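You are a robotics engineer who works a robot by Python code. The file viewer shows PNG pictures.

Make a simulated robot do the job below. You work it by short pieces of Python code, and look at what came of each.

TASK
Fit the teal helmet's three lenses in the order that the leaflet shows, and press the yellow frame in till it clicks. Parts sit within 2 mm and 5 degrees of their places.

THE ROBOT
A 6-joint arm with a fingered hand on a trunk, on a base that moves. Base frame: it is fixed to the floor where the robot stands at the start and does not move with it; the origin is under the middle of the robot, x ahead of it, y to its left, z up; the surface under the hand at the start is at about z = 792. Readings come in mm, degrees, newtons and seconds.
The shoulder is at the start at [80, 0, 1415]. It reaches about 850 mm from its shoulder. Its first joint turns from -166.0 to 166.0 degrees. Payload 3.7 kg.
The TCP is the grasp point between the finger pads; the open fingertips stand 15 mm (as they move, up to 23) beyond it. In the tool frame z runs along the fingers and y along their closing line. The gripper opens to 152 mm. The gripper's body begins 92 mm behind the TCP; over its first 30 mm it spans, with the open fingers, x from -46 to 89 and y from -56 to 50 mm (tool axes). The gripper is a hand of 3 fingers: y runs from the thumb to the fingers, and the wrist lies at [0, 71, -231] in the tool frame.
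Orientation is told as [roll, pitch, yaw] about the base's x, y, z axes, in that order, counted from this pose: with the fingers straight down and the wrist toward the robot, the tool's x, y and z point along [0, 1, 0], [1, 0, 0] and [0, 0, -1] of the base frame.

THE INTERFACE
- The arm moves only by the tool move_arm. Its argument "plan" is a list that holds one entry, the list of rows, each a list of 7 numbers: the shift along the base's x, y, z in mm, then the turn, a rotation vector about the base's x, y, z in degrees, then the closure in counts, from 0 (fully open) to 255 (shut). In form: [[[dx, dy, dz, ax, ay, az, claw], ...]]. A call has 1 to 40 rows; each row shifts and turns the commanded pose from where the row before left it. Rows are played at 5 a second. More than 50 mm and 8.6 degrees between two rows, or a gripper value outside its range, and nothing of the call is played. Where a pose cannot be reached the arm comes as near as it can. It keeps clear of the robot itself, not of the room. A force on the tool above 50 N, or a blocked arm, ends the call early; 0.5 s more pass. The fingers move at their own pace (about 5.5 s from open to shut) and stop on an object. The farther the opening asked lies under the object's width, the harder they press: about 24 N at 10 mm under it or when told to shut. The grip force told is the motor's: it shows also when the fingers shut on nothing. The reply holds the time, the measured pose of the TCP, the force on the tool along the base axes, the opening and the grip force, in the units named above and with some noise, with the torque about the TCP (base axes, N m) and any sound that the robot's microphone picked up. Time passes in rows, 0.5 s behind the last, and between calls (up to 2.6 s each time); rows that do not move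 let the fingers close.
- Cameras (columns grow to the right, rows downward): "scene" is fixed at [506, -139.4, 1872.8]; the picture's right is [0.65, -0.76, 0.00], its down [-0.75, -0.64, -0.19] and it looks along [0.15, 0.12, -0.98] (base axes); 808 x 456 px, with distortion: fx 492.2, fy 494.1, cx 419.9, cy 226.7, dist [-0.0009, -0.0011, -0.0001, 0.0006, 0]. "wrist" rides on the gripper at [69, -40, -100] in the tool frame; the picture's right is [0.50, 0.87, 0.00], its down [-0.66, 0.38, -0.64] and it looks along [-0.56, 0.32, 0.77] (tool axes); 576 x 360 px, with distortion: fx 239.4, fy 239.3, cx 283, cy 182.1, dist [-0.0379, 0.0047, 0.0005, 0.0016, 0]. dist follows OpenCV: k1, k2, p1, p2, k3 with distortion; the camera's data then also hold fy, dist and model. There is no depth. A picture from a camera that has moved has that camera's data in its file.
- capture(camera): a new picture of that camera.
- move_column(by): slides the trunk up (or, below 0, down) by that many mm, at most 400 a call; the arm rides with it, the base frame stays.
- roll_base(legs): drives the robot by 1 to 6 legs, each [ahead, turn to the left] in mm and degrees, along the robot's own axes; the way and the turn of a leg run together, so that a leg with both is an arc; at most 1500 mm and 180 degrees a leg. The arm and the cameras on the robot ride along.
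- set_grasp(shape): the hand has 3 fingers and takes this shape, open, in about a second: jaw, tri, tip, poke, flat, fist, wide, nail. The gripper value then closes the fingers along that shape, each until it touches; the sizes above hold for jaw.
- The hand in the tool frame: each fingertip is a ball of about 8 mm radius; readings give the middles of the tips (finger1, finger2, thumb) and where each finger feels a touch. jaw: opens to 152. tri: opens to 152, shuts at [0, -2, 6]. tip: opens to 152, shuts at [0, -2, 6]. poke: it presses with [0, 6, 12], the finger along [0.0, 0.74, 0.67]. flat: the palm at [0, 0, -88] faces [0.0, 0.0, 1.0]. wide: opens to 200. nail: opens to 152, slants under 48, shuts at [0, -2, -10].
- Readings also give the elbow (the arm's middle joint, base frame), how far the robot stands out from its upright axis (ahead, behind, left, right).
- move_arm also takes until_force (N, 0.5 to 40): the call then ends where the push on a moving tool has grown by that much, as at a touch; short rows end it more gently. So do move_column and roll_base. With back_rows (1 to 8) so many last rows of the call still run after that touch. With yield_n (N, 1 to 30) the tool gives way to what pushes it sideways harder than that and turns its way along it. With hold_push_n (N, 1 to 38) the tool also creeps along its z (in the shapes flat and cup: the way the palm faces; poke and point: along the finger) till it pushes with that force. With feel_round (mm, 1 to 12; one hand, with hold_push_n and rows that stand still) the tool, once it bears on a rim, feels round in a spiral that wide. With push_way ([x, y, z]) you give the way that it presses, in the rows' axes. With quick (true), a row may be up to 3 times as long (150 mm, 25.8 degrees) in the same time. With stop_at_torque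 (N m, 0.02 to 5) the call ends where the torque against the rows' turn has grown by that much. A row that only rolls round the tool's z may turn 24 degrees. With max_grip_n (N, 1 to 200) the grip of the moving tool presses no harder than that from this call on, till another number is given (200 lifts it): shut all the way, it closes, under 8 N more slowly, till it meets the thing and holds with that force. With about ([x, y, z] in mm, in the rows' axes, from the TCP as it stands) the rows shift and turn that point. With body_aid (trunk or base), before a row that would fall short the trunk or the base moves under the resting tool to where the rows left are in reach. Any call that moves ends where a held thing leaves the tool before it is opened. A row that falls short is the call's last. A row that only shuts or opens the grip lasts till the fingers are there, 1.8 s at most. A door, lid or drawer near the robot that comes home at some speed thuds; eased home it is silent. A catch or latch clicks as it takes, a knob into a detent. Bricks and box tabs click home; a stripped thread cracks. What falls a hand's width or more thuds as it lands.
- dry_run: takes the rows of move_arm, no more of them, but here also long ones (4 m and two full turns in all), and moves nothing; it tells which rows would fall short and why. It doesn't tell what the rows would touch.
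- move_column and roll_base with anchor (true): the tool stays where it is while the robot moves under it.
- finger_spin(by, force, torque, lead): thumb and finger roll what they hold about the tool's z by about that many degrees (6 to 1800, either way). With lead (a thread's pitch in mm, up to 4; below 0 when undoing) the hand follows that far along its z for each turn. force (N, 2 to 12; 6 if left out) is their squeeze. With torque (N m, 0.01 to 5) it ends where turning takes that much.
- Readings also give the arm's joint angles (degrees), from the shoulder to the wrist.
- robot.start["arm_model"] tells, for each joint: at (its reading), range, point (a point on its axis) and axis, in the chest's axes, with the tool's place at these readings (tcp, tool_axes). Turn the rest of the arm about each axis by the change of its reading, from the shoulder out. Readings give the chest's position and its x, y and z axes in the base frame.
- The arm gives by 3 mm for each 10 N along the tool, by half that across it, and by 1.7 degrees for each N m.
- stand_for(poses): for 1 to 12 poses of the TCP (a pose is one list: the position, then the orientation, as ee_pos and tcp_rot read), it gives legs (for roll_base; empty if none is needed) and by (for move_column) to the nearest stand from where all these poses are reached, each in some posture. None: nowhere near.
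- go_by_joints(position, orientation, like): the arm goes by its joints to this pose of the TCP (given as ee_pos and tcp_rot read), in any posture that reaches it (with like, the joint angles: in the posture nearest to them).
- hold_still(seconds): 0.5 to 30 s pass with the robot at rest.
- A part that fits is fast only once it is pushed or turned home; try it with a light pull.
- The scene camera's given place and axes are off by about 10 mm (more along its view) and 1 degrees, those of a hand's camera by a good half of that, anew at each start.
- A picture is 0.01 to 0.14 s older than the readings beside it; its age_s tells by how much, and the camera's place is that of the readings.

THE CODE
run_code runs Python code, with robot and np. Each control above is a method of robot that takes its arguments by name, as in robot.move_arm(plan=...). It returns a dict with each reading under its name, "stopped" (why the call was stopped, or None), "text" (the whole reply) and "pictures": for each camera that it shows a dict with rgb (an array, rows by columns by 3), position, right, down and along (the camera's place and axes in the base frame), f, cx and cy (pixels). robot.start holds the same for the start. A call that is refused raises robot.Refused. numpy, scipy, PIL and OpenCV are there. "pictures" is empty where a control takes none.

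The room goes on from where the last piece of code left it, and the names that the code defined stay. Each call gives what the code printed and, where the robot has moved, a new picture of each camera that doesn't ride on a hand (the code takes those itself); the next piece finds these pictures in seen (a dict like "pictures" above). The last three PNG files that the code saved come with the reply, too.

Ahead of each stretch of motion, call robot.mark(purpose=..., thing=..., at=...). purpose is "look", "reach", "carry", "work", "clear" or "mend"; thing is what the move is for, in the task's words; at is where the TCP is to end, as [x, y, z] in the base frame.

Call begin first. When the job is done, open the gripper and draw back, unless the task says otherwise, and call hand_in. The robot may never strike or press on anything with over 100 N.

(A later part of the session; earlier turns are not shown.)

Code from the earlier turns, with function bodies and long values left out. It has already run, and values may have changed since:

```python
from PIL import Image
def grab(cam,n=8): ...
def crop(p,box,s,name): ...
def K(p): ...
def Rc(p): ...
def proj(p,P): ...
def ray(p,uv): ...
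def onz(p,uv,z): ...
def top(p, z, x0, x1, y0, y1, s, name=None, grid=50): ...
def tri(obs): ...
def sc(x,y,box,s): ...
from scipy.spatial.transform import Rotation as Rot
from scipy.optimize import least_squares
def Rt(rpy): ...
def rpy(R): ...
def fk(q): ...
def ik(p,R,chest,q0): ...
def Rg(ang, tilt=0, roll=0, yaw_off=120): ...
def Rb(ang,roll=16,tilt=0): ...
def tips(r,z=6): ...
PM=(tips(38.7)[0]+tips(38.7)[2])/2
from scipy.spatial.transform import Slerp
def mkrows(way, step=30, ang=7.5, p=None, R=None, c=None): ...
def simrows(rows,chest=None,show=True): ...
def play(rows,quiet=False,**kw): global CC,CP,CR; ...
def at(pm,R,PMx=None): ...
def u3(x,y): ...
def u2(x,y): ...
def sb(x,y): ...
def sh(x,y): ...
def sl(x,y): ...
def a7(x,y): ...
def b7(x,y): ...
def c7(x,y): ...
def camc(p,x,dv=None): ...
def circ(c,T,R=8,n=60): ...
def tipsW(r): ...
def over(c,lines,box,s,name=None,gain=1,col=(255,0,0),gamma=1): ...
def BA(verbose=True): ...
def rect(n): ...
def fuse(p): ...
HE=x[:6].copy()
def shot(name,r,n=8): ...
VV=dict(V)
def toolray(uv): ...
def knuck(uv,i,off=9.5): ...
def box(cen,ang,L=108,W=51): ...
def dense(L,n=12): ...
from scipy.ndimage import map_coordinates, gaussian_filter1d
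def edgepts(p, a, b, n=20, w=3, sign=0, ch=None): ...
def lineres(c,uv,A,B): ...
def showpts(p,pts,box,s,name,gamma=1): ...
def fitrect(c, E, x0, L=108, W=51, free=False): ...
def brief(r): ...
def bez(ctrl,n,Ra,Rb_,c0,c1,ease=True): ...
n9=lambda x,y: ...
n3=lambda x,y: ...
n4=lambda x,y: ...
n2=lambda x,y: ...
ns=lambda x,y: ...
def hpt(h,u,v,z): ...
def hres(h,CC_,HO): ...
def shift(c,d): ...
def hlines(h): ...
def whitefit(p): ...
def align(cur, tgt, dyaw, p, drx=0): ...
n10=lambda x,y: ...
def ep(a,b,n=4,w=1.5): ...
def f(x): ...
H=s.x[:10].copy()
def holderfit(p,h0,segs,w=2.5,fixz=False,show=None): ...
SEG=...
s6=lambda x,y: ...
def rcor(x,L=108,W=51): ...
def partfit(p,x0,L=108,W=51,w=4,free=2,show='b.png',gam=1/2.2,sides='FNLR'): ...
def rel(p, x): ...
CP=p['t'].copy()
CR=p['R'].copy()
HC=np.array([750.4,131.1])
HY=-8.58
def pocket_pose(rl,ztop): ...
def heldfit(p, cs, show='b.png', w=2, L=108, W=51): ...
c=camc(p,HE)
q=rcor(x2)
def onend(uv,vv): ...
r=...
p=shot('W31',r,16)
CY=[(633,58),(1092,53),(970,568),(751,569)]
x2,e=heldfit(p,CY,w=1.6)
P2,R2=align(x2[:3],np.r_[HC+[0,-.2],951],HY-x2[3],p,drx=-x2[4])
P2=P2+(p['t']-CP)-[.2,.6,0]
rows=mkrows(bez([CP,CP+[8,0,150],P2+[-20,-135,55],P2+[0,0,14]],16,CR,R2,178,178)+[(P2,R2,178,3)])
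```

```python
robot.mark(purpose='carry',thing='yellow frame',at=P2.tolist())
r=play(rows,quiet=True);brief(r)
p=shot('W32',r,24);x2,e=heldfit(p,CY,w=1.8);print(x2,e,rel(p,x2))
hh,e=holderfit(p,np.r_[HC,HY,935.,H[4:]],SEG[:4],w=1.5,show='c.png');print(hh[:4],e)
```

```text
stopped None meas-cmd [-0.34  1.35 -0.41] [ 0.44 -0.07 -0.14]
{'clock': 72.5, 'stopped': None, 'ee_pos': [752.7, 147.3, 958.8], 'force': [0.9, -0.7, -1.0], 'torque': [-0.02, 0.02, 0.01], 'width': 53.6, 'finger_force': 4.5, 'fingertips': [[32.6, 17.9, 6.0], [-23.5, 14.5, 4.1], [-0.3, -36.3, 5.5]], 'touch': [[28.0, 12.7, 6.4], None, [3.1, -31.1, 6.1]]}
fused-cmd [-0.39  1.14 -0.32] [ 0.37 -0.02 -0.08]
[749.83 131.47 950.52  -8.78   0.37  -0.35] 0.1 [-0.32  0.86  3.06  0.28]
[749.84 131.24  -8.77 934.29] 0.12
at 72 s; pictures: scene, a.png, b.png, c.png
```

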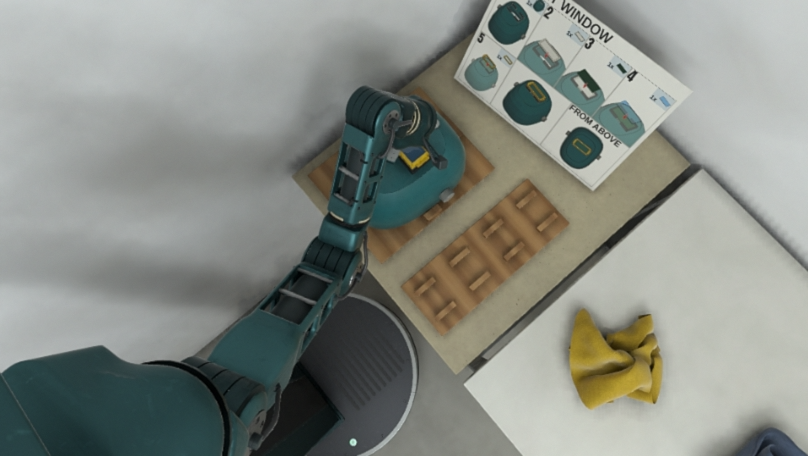

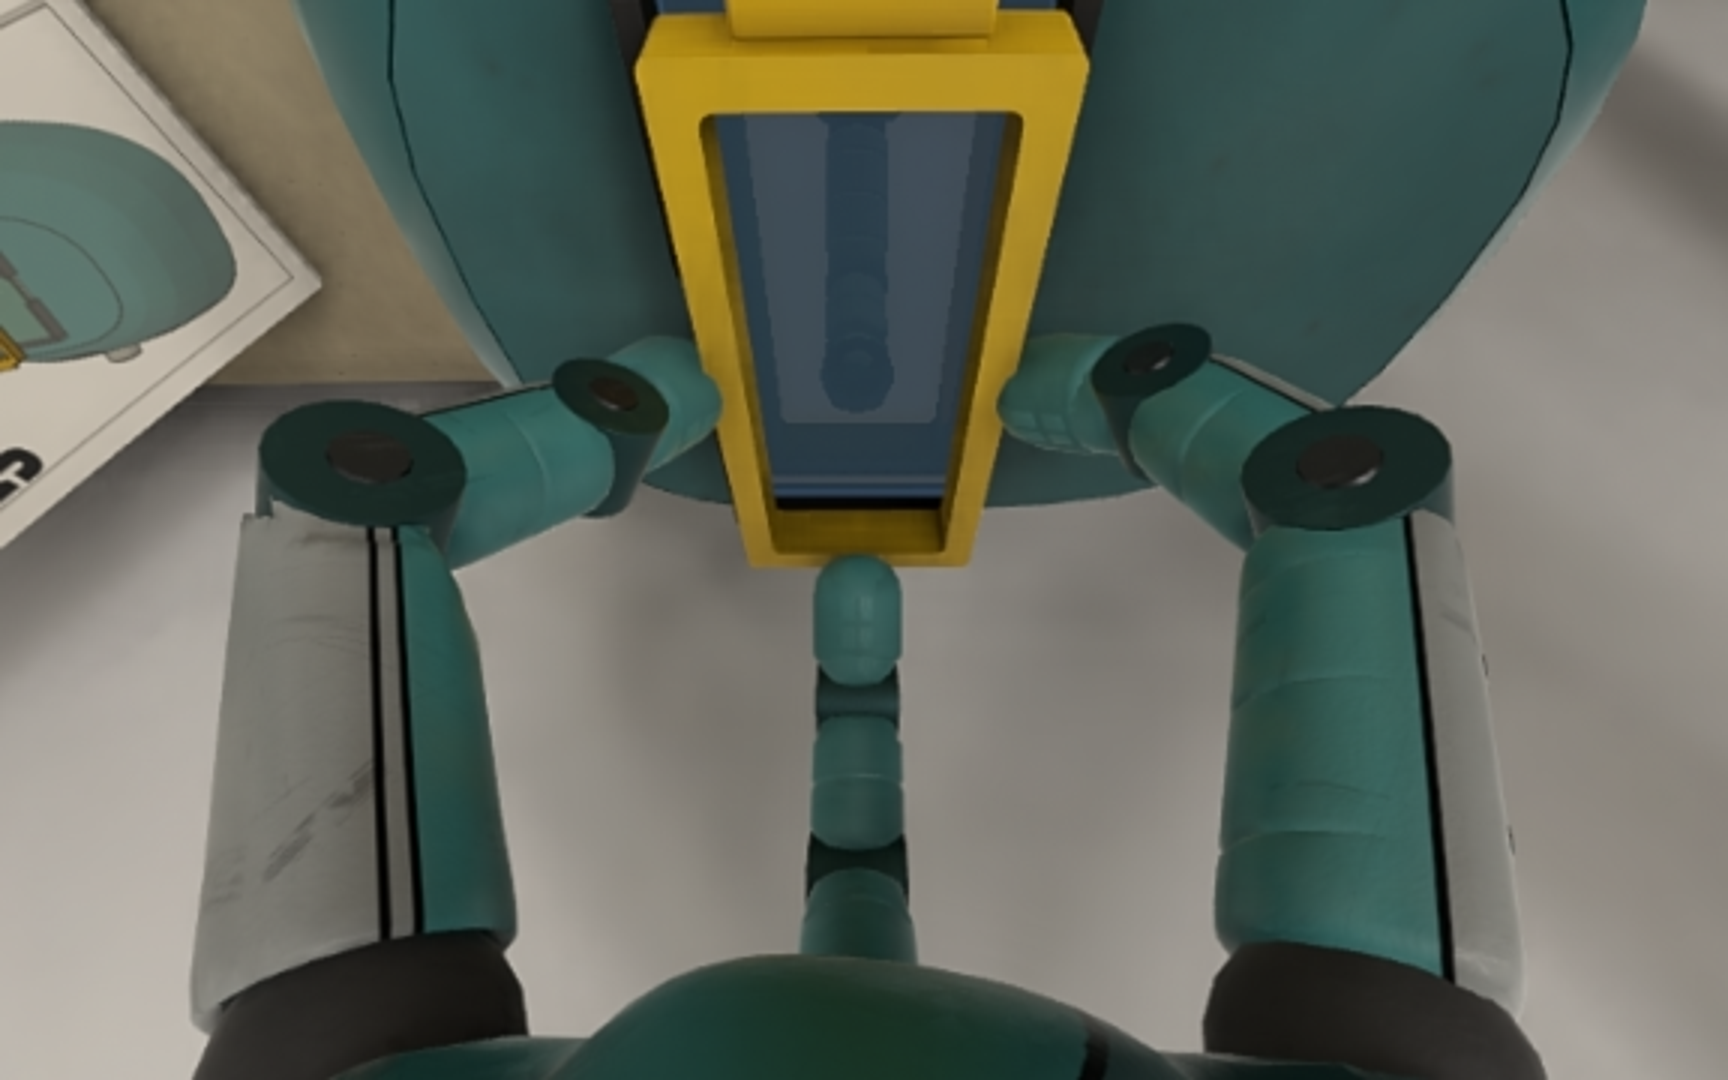

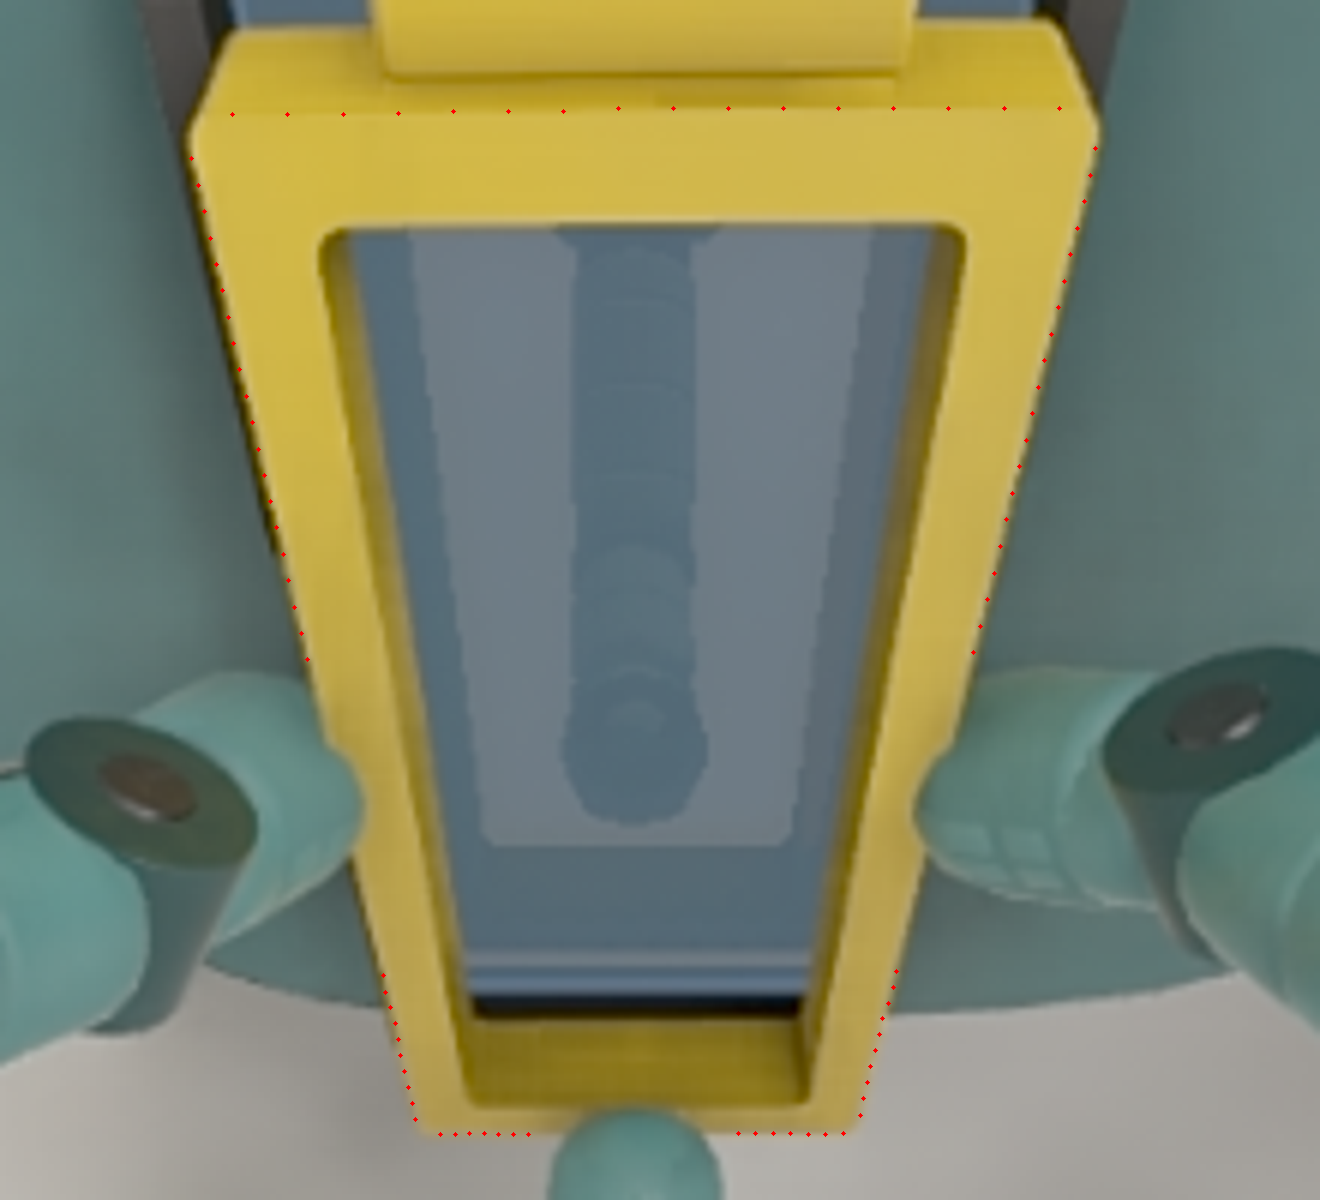

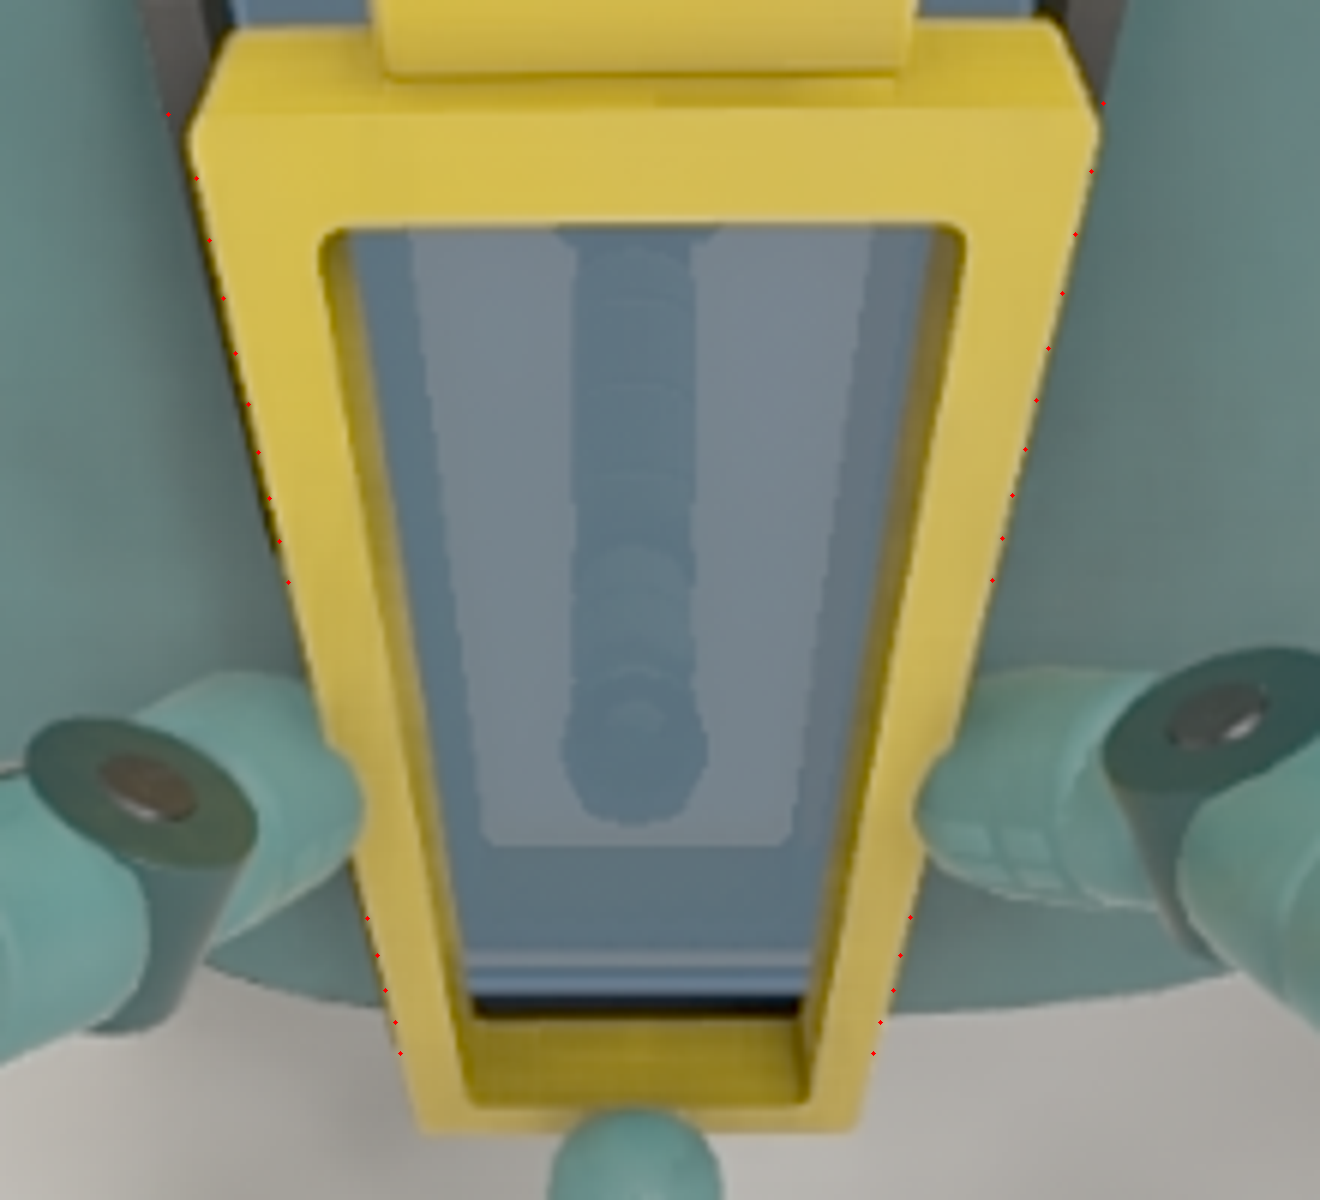

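```python
from scipy.ndimage import gaussian_filter
def toH(h,Q):
    a=np.radians(h[2]);d=np.atleast_2d(Q)-[h[0],h[1],h[3]]
    return np.c_[d[:,0]*np.cos(a)+d[:,1]*np.sin(a),-d[:,0]*np.sin(a)+d[:,1]*np.cos(a),d[:,2]]
def seam(p,guess):
    G=gaussian_filter(p['rgb'][...,1],(0.5,.8),order=(0,2));out=[]
    for u,v in guess:
        if v<2 or v>112: continue
        xs=np.arange(u-4,u+4,.1);pr=map_coordinates(G,[np.full(len(xs),v),xs],order=3);out.append([xs[np.argmax(pr)],v])
    return np.array(out)
HH={}
for v,sg in (('W21',SEG),('W11',SEG),('W14',SEG),('W23',SEG),('W29',SEG),('W27',SEG)):
    HH[v]=holderfit(VV[v],np.r_[HC,HY,935.,H[4:]],sg)[0]
gl=np.array([u3(*q) for q in[(384,8),(379,85),(402,180),(440,270),(472,330)]]);gr=np.array([u3(*q) for q in[(1583,8),(1593,65),(1578,140),(1540,210),(1495,275),(1452,330)]])
c=camc(VV['W21'],HE);h=HH['W21']
SG=[toH(h,onz(c,dense(g_,10),h[3]-h[4])) for g_ in(gl,gr)]
def seamobs(p,h):
    c=camc(p,HE);return [seam(p,proj(c,[hpt(h,u,v,'f') for u,v,_ in s_])) for s_ in SG]
p=VV['W32'];c=camc(p,HE);h0=np.r_[HC,HY,935.,H[4:]];so=seamobs(p,h0)
ob=[(('+o',None,'t'),[('c',s6(140,15)),('c',s6(168,114)),('c',s6(268,535))]),(('-o',None,'t'),[('c',s6(1126,15)),('c',s6(1103,103))]),(('+i',None,'t'),[('c',s6(203,15))]),(('-i',None,'t'),[('c',s6(1066,10))]),((None,'-g','t'),[('c',s6(275,551))])]
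for v,h in HH.items():
    cc=camc(VV[v],HE);ref=[toH(h,onz(cc,s_,h[3]-h[4])) for s_ in seamobs(VV[v],h)];ref=[a[np.argsort(a[:,1])] for a in ref]
    def f(x):
        hx=np.r_[x,H[4:]];res=[]
        for s_,a in zip(so,ref):
            Q=toH(hx,onz(c,s_,x[3]-H[4]));Q0=toH(h0,onz(c,s_,h0[3]-H[4]));m=(Q0[:,1]>a[0,1]+2)&(Q0[:,1]<a[-1,1]-2)
            res.append((Q[:,0]-np.interp(Q[:,1],a[:,1],a[:,0]))[m]*1.5)
        res.append(hres(hx,{'c':c},ob));res.append(lineres(c,s6(640,997),hpt(hx,-10,52.9,x[3]-4.4),hpt(hx,10,52.9,x[3]-4.4))*2)
        return np.concatenate(res)
    s=least_squares(f,h0[:4],loss='cauchy',f_scale=.4);print(v,s.x,np.median(np.abs(s.fun)).round(2),'frame rel',toH(s.x,x2[:3])[0],x2[3]-s.x[2])
```

```text
W21 [750.41 131.65  -8.68 935.25] 0.07 frame rel [-0.54 -0.26 15.27] -0.10012793030658962
W11 [750.39 131.6   -8.67 935.3 ] 0.05 frame rel [-0.53 -0.21 15.22] -0.10302415614448002
W14 [750.55 131.43  -8.82 935.12] 0.1 frame rel [-0.71 -0.06 15.4 ] 0.03895970806571114
W23 [750.55 131.49  -8.81 935.15] 0.08 frame rel [-0.7  -0.12 15.37] 0.03701374117297895
W29 [750.49 131.41  -8.74 935.16] 0.1 frame rel [-0.66 -0.04 15.36] -0.03534695589844006
W27 [750.46 131.54  -8.73 935.14] 0.06 frame rel [-0.61 -0.16 15.38] -0.05171185404851464
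at 72 s; pictures: none, as the robot has not moved
```

```python
P2=CP+[.55,-.25,-1.5]
rows=mkrows([(P2,CR,178,2),(P2+[0,0,-7],CR,178,8)])
robot.mark(purpose='carry',thing='yellow frame',at=(P2+[0,0,-6]).tolist())
r=play(rows,until_force=3)
p=shot('W33',r,24);x2,e=heldfit(p,CY,w=2.5);print(x2,e,rel(p,x2))
```

```text
clock: 75.1
ee_pos: [753.6, 146.2, 954.1]
tcp_rot: [-14.9, -8.5, 142.0]
force: [0.3, -0.1, 0.6]
torque: [-0.04, 0.0, 0.0]
width: 53.6
finger_force: 4.5
shape: jaw
fingertips: [[32.6, 17.9, 6.0], [-23.5, 14.5, 4.1], [-0.3, -36.3, 5.5]]
touch: [[29.4, 13.5, 5.4], -, [2.7, -31.1, 5.5]]
joint angles: [-27.8, 31.1, 0.0, 96.9, -20.1, -98.9, -124.2]
elbow: [474.3, 45.3, 1049.9]
joints allow a turn about the tool's z of: [30.0, -50.0]
trunk travel left (down, up): [-685.0, 155.0]
robot x, y, heading: [199.3, -14.3, -8.0]
stands out: [596.0, 268.0, 304.0, 304.0]
chest position: [200.5, -13.4, 1324.0]
chest axes: [[0.9903, -0.1392, 0.0001], [0.1392, 0.9903, 0.0], [-0.0001, 0.0, 1.0]]
stopped in row 10: the force on the tool changed by as much as was asked; the commanded pose now lies on the row's line, as far along as the tool got
stopped stopped in row 10: the force on the tool changed by as much as was asked; the commanded pose now lies on the row's line, as far along as the tool got meas-cmd [0.01 0.5  3.39] [ 0.36 -0.01 -0.13]
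fused-cmd [-0.06  0.75  2.78] [ 0.31 -0.08 -0.06]
[750.68 130.9  945.58  -8.74  -0.27  -0.32] 0.44 [-0.38  0.94  3.5   0.3 ]
at 75 s; pictures: scene, a.png, b.png
```

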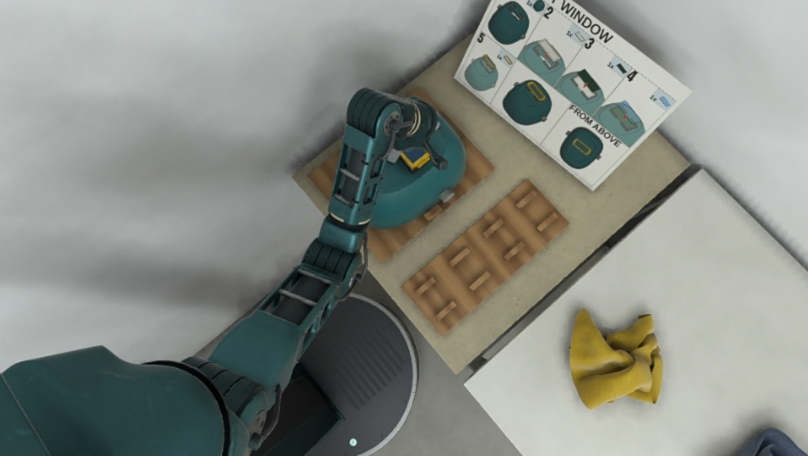

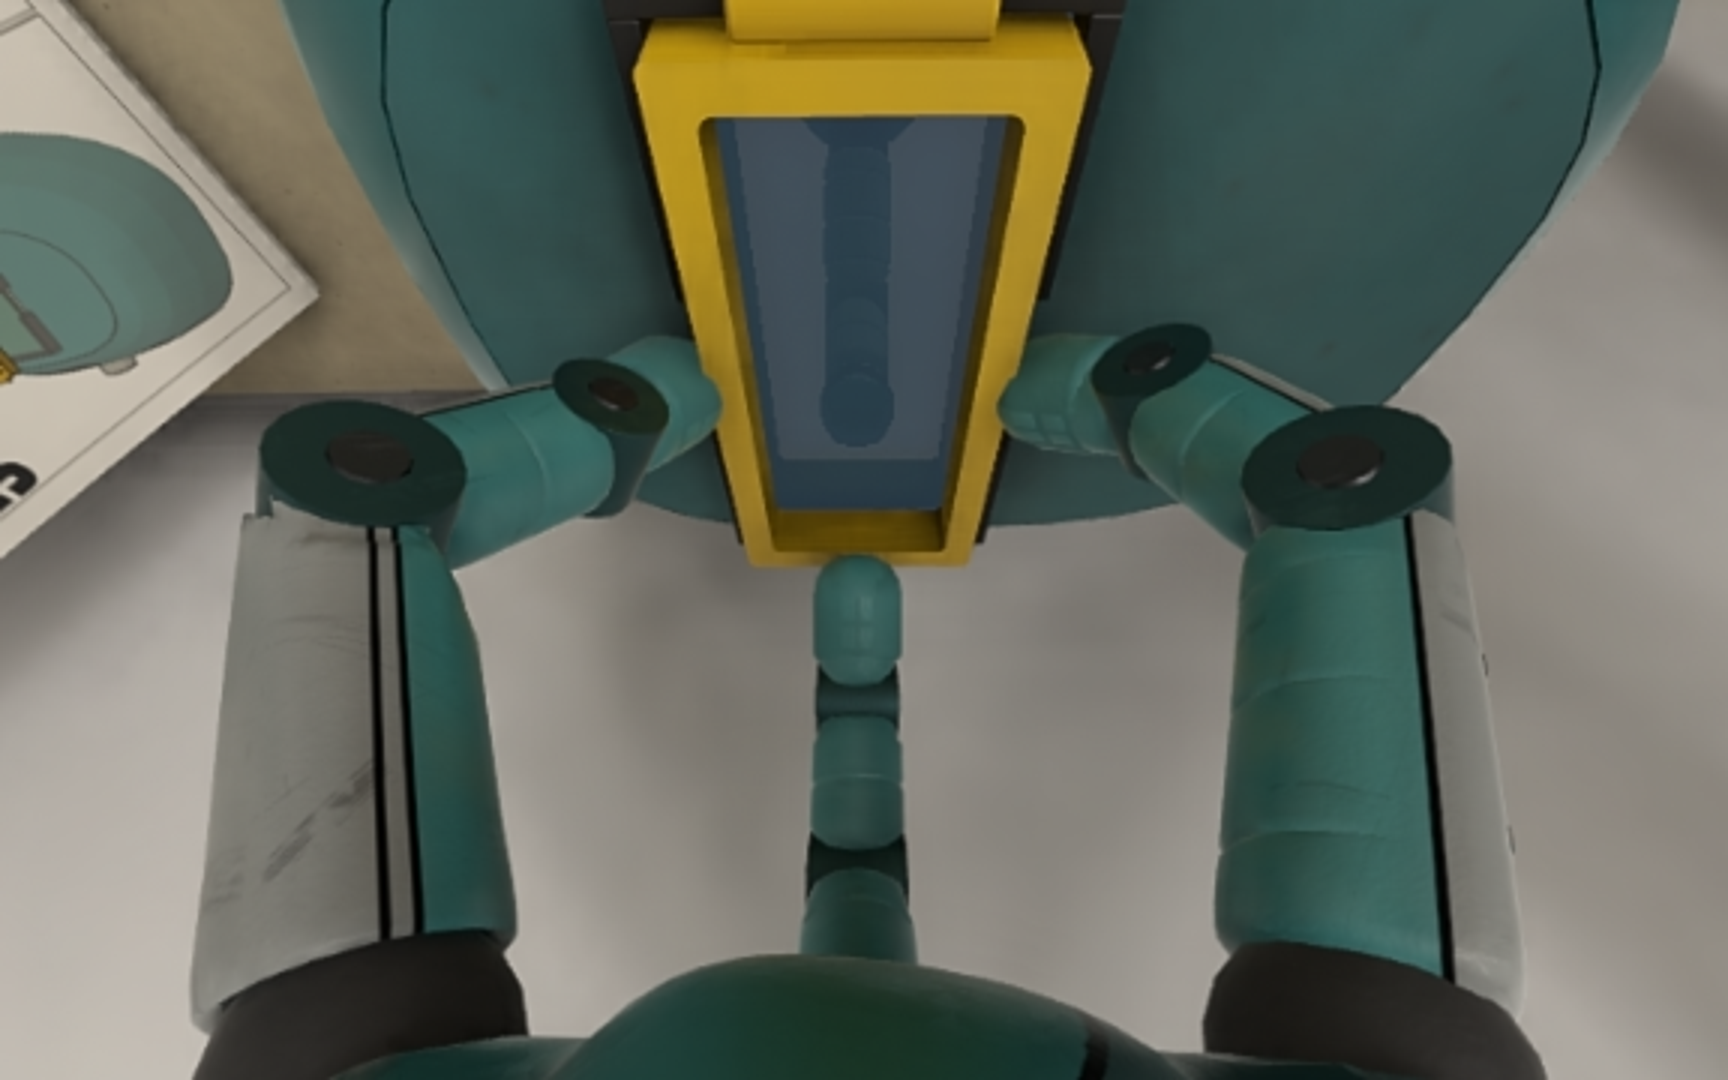

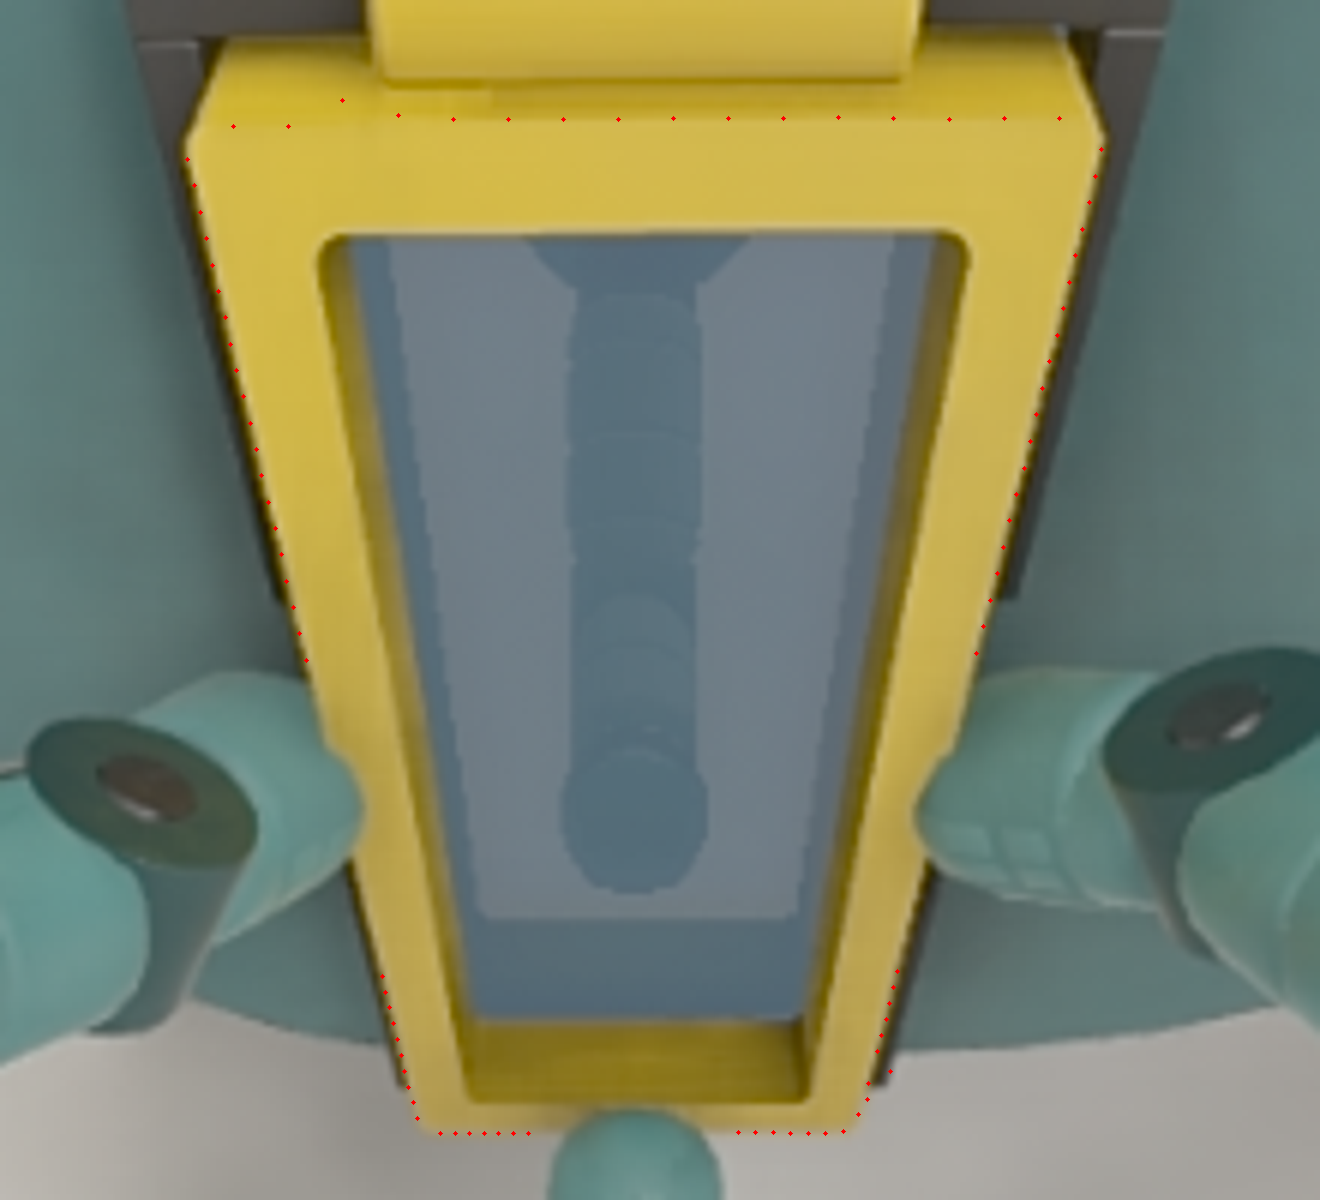

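```python
hh,e=holderfit(p,np.r_[HC,HY,935.,H[4:]],[(('-o',None,'t'),-54,-30,10),(('+o',None,'t'),-54,-40,6),((None,'-i','t'),-24,-19,3),((None,'-i','t'),19,24,3),((None,'-g','t'),-30,-29.6,2),((None,'+o','t'),-30,-29.6,2)],w=2);print(hh[:4],e,toH(hh,x2[:3]))
CP=p['t']-np.array([-.1,.7,-.2])
FT=x2[:3].copy()
PMp=(tips(26.8)[0]+tips(26.8)[2])/2;RPp=Rb(-8.7,10)
g=at(FT+[0.3,-.7,8+4],RPp,PMp)
Rm=Slerp([0,1],Rot.from_matrix([CR,RPp]))(.4).as_matrix()
pm=CP+CR@PM
rows=[[0,0,0,0,0,0,142]]+mkrows([(CP+[0,0,5],CR,142,1),(at(pm+[0,0,15],Rm),Rm,142,2),(g,RPp,191,5)],c=142);simrows(rows)
robot.mark(purpose='reach',thing='yellow frame',at=g.tolist())
r=play(rows,quiet=True);brief(r)
p=shot('W34',r,24);c=camc(p,HE)
hh,e=holderfit(p,np.r_[HC,HY,935.,H[4:]],SEG,w=1.5,show='c.png');print(hh[:4],e)
print('tips in holder frame',toH(hh,tipsW(p['r'])))
```

```text
[750.4  132.42  -9.25 933.69] 0.17 [[ 0.52 -1.45 11.88]]
[754. 146. 954.] [-15.  -8. 142.] 142 [ -28.   31.   97.  -20.  -99. -125.] 0.0
[754. 146. 959.] [-15.  -8. 142.] 142 [ -28.   32.   97.  -20. -100. -125.] 0.0
[754. 146. 963.] [-13.  -8. 142.] 142 [ -28.   32.   97.  -22. -101. -126.] 0.0
[754. 146. 968.] [-12.  -7. 142.] 142 [ -29.   33.   97.  -23. -102. -126.] 0.0
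[754. 145. 967.] [-12.  -7. 142.] 152 [ -29.   34.   96.  -24. -102. -127.] 0.0
[753. 145. 967.] [-11.  -6. 142.] 162 [ -30.   34.   96.  -25. -102. -127.] 0.0
[753. 144. 967.] [-10.  -6. 142.] 171 [ -30.   34.   96.  -26. -102. -127.] 0.0
[753. 143. 966.] [ -9.  -5. 142.] 181 [ -30.   34.   95.  -26. -102. -128.] 0.0
[753. 142. 966.] [ -9.  -5. 142.] 191 [ -31.   34.   95.  -27. -102. -128.] 0.0
stopped None meas-cmd [ 0.48  0.38 -1.91] [ 0.04 -0.14  0.01]
{'clock': 78.2, 'stopped': None, 'ee_pos': [753.3, 142.6, 963.9], 'force': [0.4, -0.1, -0.1], 'torque': [-0.01, -0.01, 0.01], 'width': 42.2, 'finger_force': 1.2, 'fingertips': [[25.1, 15.4, 5.9], [-25.4, 13.3, 5.5], [0.6, -28.6, 5.7]]}
fused-cmd [ 0.54  0.23 -1.15] [ 0.04 -0.18 -0.01]
[750.5  131.29  -8.47 934.88] 0.1
tips in holder frame [[-24.73  -1.22  21.44]
 [  2.5   40.62  29.38]
 [ 25.63  -2.24  21.65]]
at 78 s; pictures: scene, a.png, c.png
```

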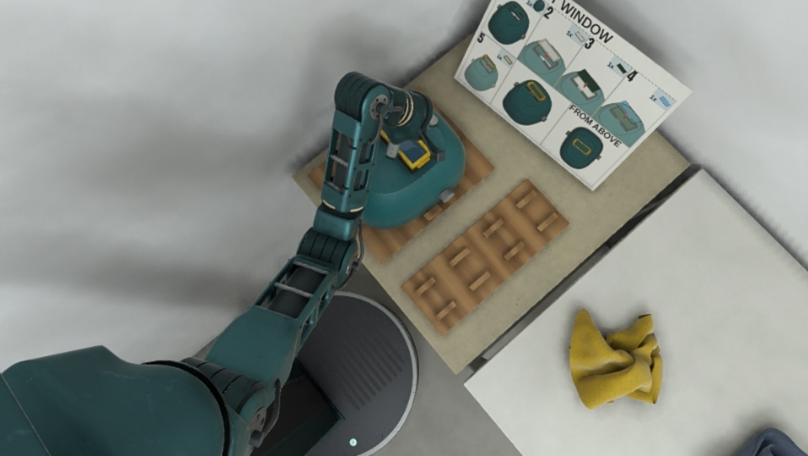

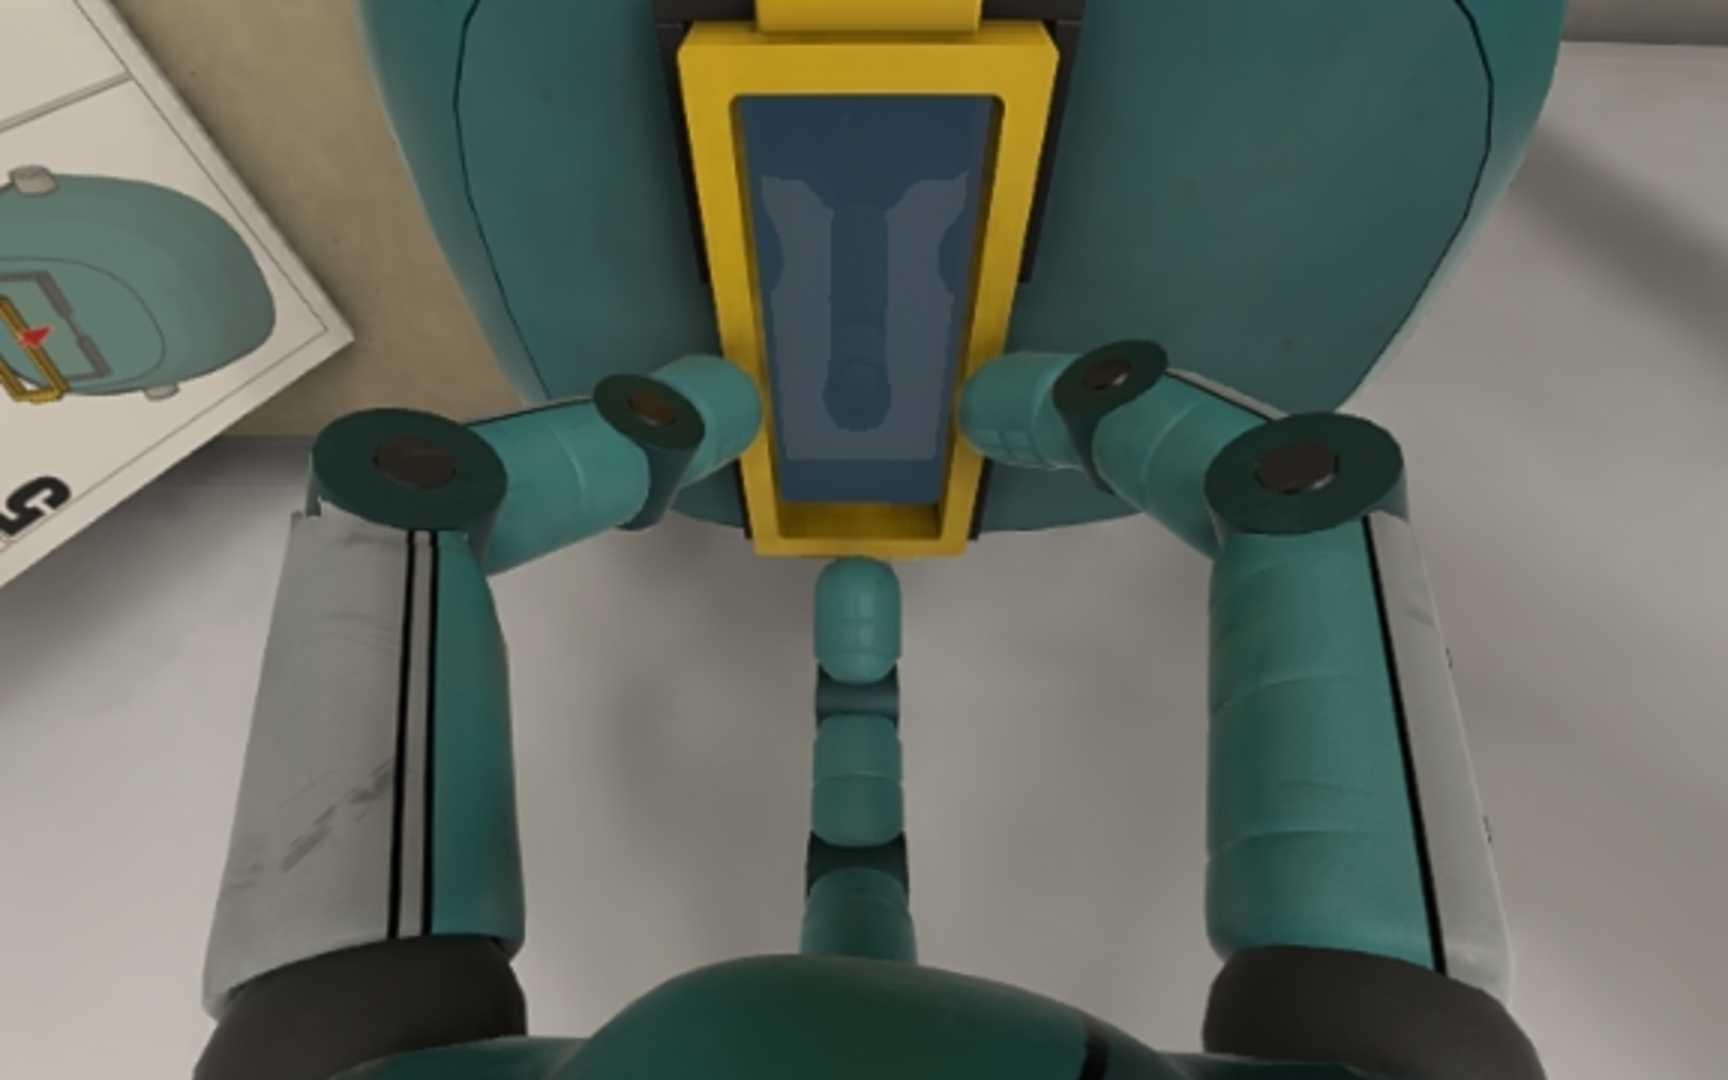

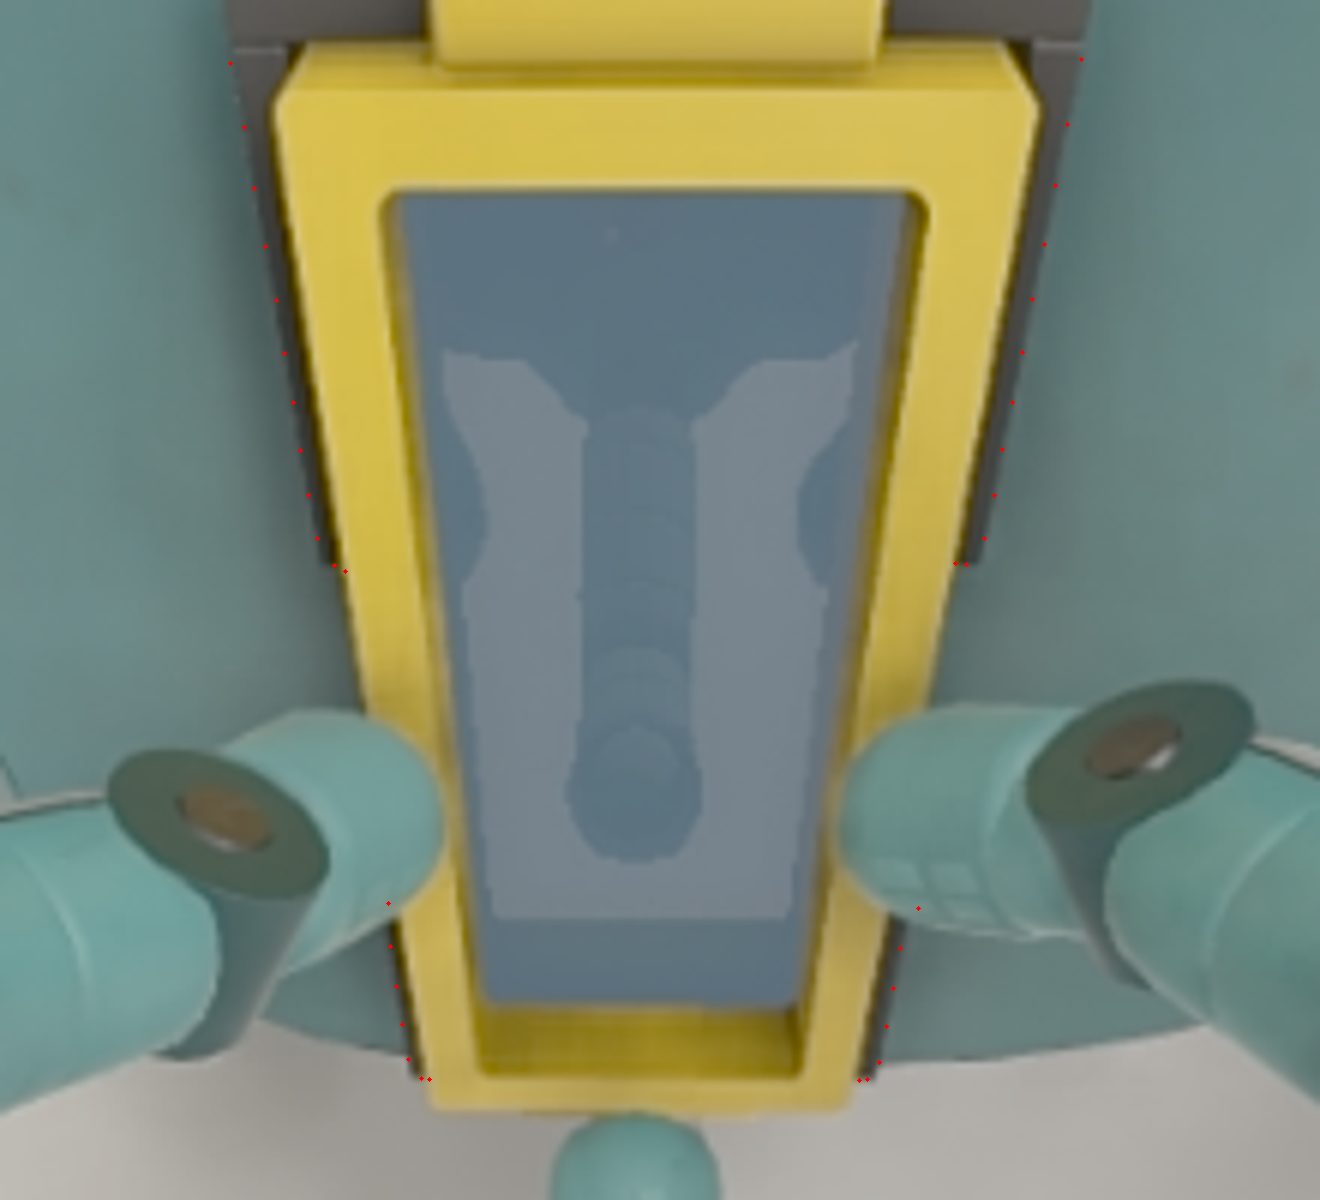

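```python
x2,e=heldfit(p,[(676,44),(1061,45),(963,555),(756,555)],w=1.6,show=None);print('before',toH(hh,x2[:3]),x2[3:],e)
rows=[[-.3,.4,-.4,0,0,0,191],[0,0,-.6,0,0,0,191]]+[[0,0,-1.25,0,0,0,191]]*14
robot.mark(purpose='work',thing='yellow frame',at=(CP+[0,0,-9]).tolist())
r=play(rows,until_force=25)
p=shot('W35',r,24)
```

```text
before [[ 0.34 -0.86 10.19]] [-8.73 -0.3   0.08] 0.13
clock: 81.9
ee_pos: [752.7, 141.1, 959.7]
tcp_rot: [-9.5, -3.6, 141.5]
force: [-1.4, -0.4, 21.4]
torque: [-0.33, -0.17, -0.02]
width: 37.6
finger_force: 0.1
shape: jaw
fingertips: [[22.2, 12.7, 4.5], [-24.7, 14.0, 6.2], [0.0, -24.8, 4.7]]
touch: [[19.5, 11.9, 15.6], -, [5.4, -26.9, 15.5]]
joint angles: [-30.9, 33.1, 0.0, 94.5, -27.8, -100.1, -126.9]
elbow: [476.9, 56.9, 1056.4]
joints allow a turn about the tool's z of: [30.0, -50.0]
trunk travel left (down, up): [-685.0, 155.0]
robot x, y, heading: [199.2, -14.3, -8.0]
stands out: [590.0, 268.0, 304.0, 304.0]
chest position: [196.4, -14.3, 1324.6]
chest axes: [[0.9903, -0.1391, 0.0026], [0.1391, 0.9903, 0.0012], [-0.0028, -0.0008, 1.0]]
heard: snap
stopped None meas-cmd [ 0.18 -1.52 12.39] [-0.22 -1.59 -0.24]
fused-cmd [ 0.32 -1.39 12.55] [-0.3  -1.49 -0.13]
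at 82 s; pictures: scene, a.png
```

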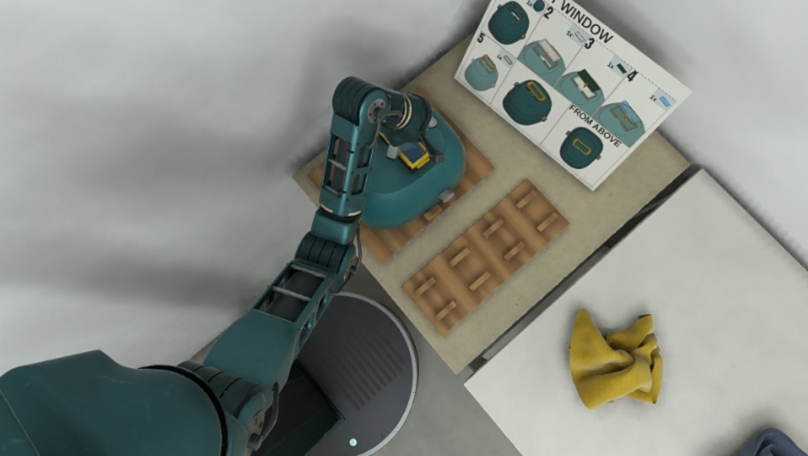

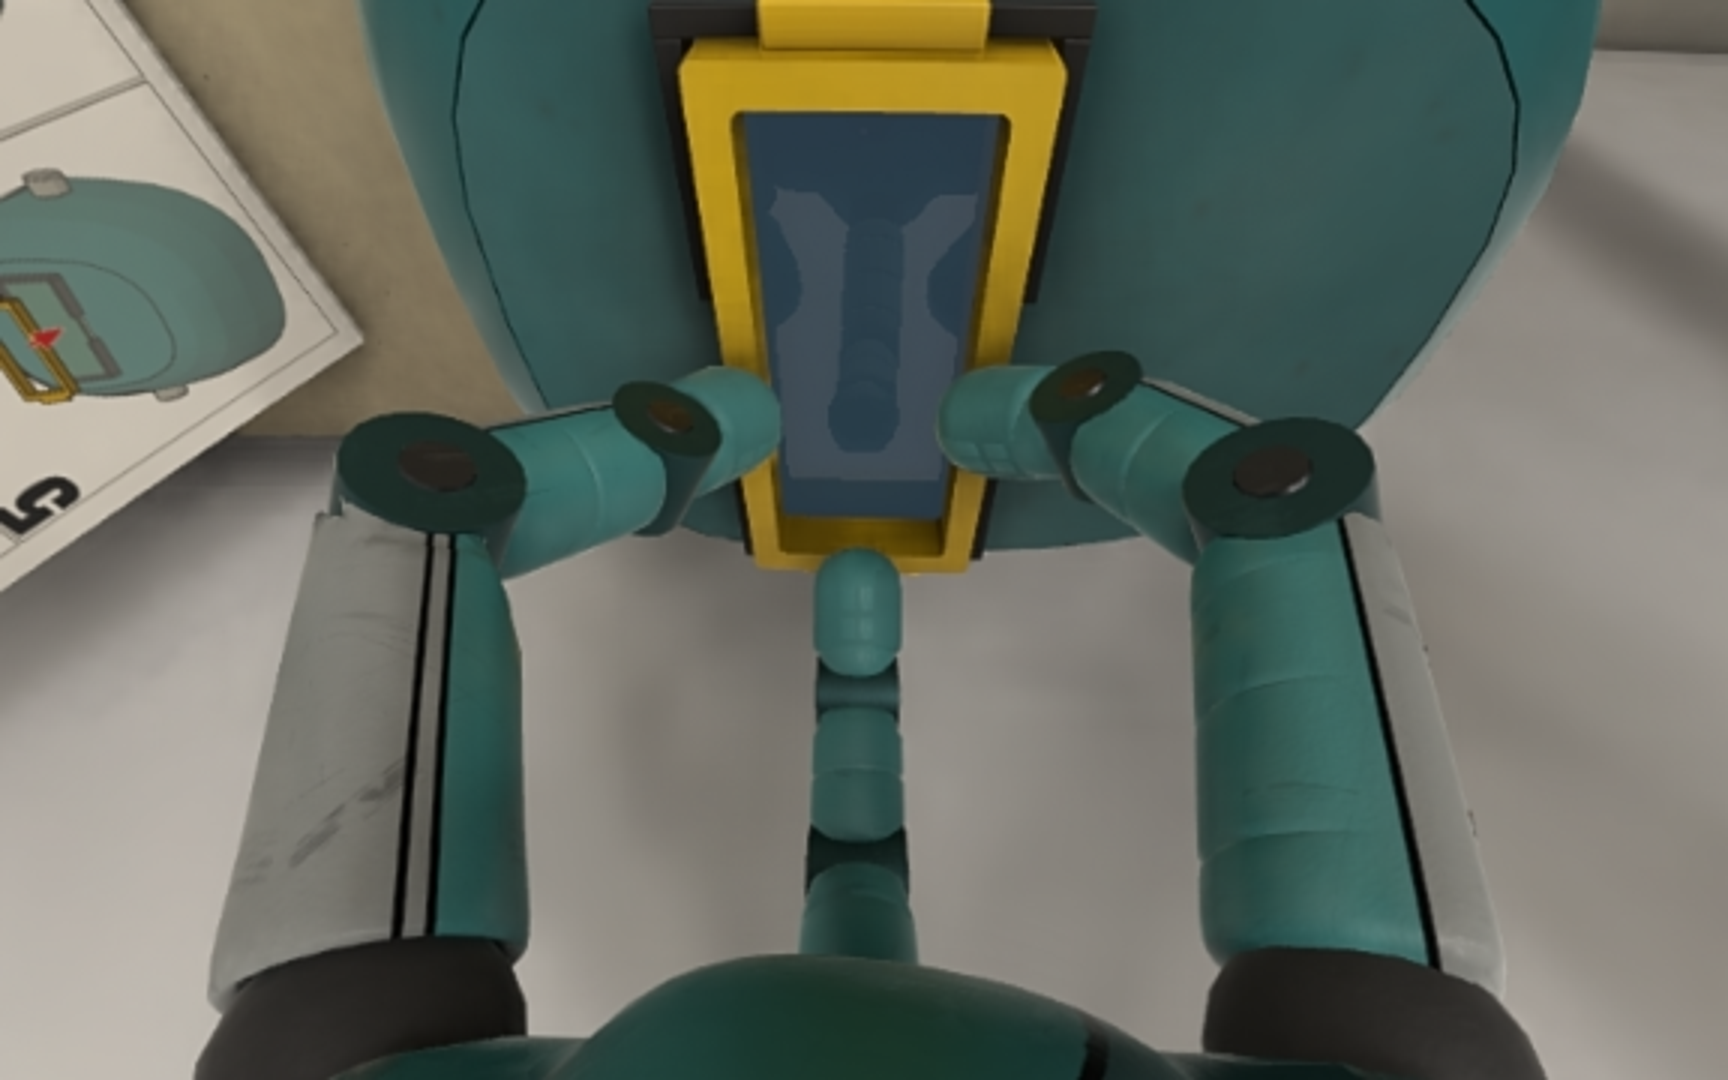

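```python
hh,e=holderfit(p,np.r_[HC,HY,935.,H[4:]],SEG+[((None,'-i','t'),-29,-27.5,2),((None,'-i','t'),27.5,29,2)],w=2,show='c.png');print(hh[:4],e)
x2,e=heldfit(p,[(678,58),(1069,62),(968,573),(756,571)],w=1.6);print('after',toH(hh,x2[:3]),x2[3:],e)
print(toH(hh,tipsW(p['r'])))
ims=[over(VV[v],[],(205,0,375,50),9,gamma=.7) for v in('W34','W35')]+[over(VV[v],[],(205,155,375,200),9,gamma=.7) for v in('W34','W35')]
Image.fromarray(np.vstack(ims)).save('a.png')
```

```text
[750.26 130.74  -8.51 935.21] 0.1
after [[-0.01 -0.7   9.01]] [-8.97 -0.3  -0.42] 0.11
[[-20.99  -1.02  17.41]
 [  1.42  39.79  23.45]
 [ 22.57  -0.77  18.45]]
at 82 s; pictures: c.png, b.png, a.png
```

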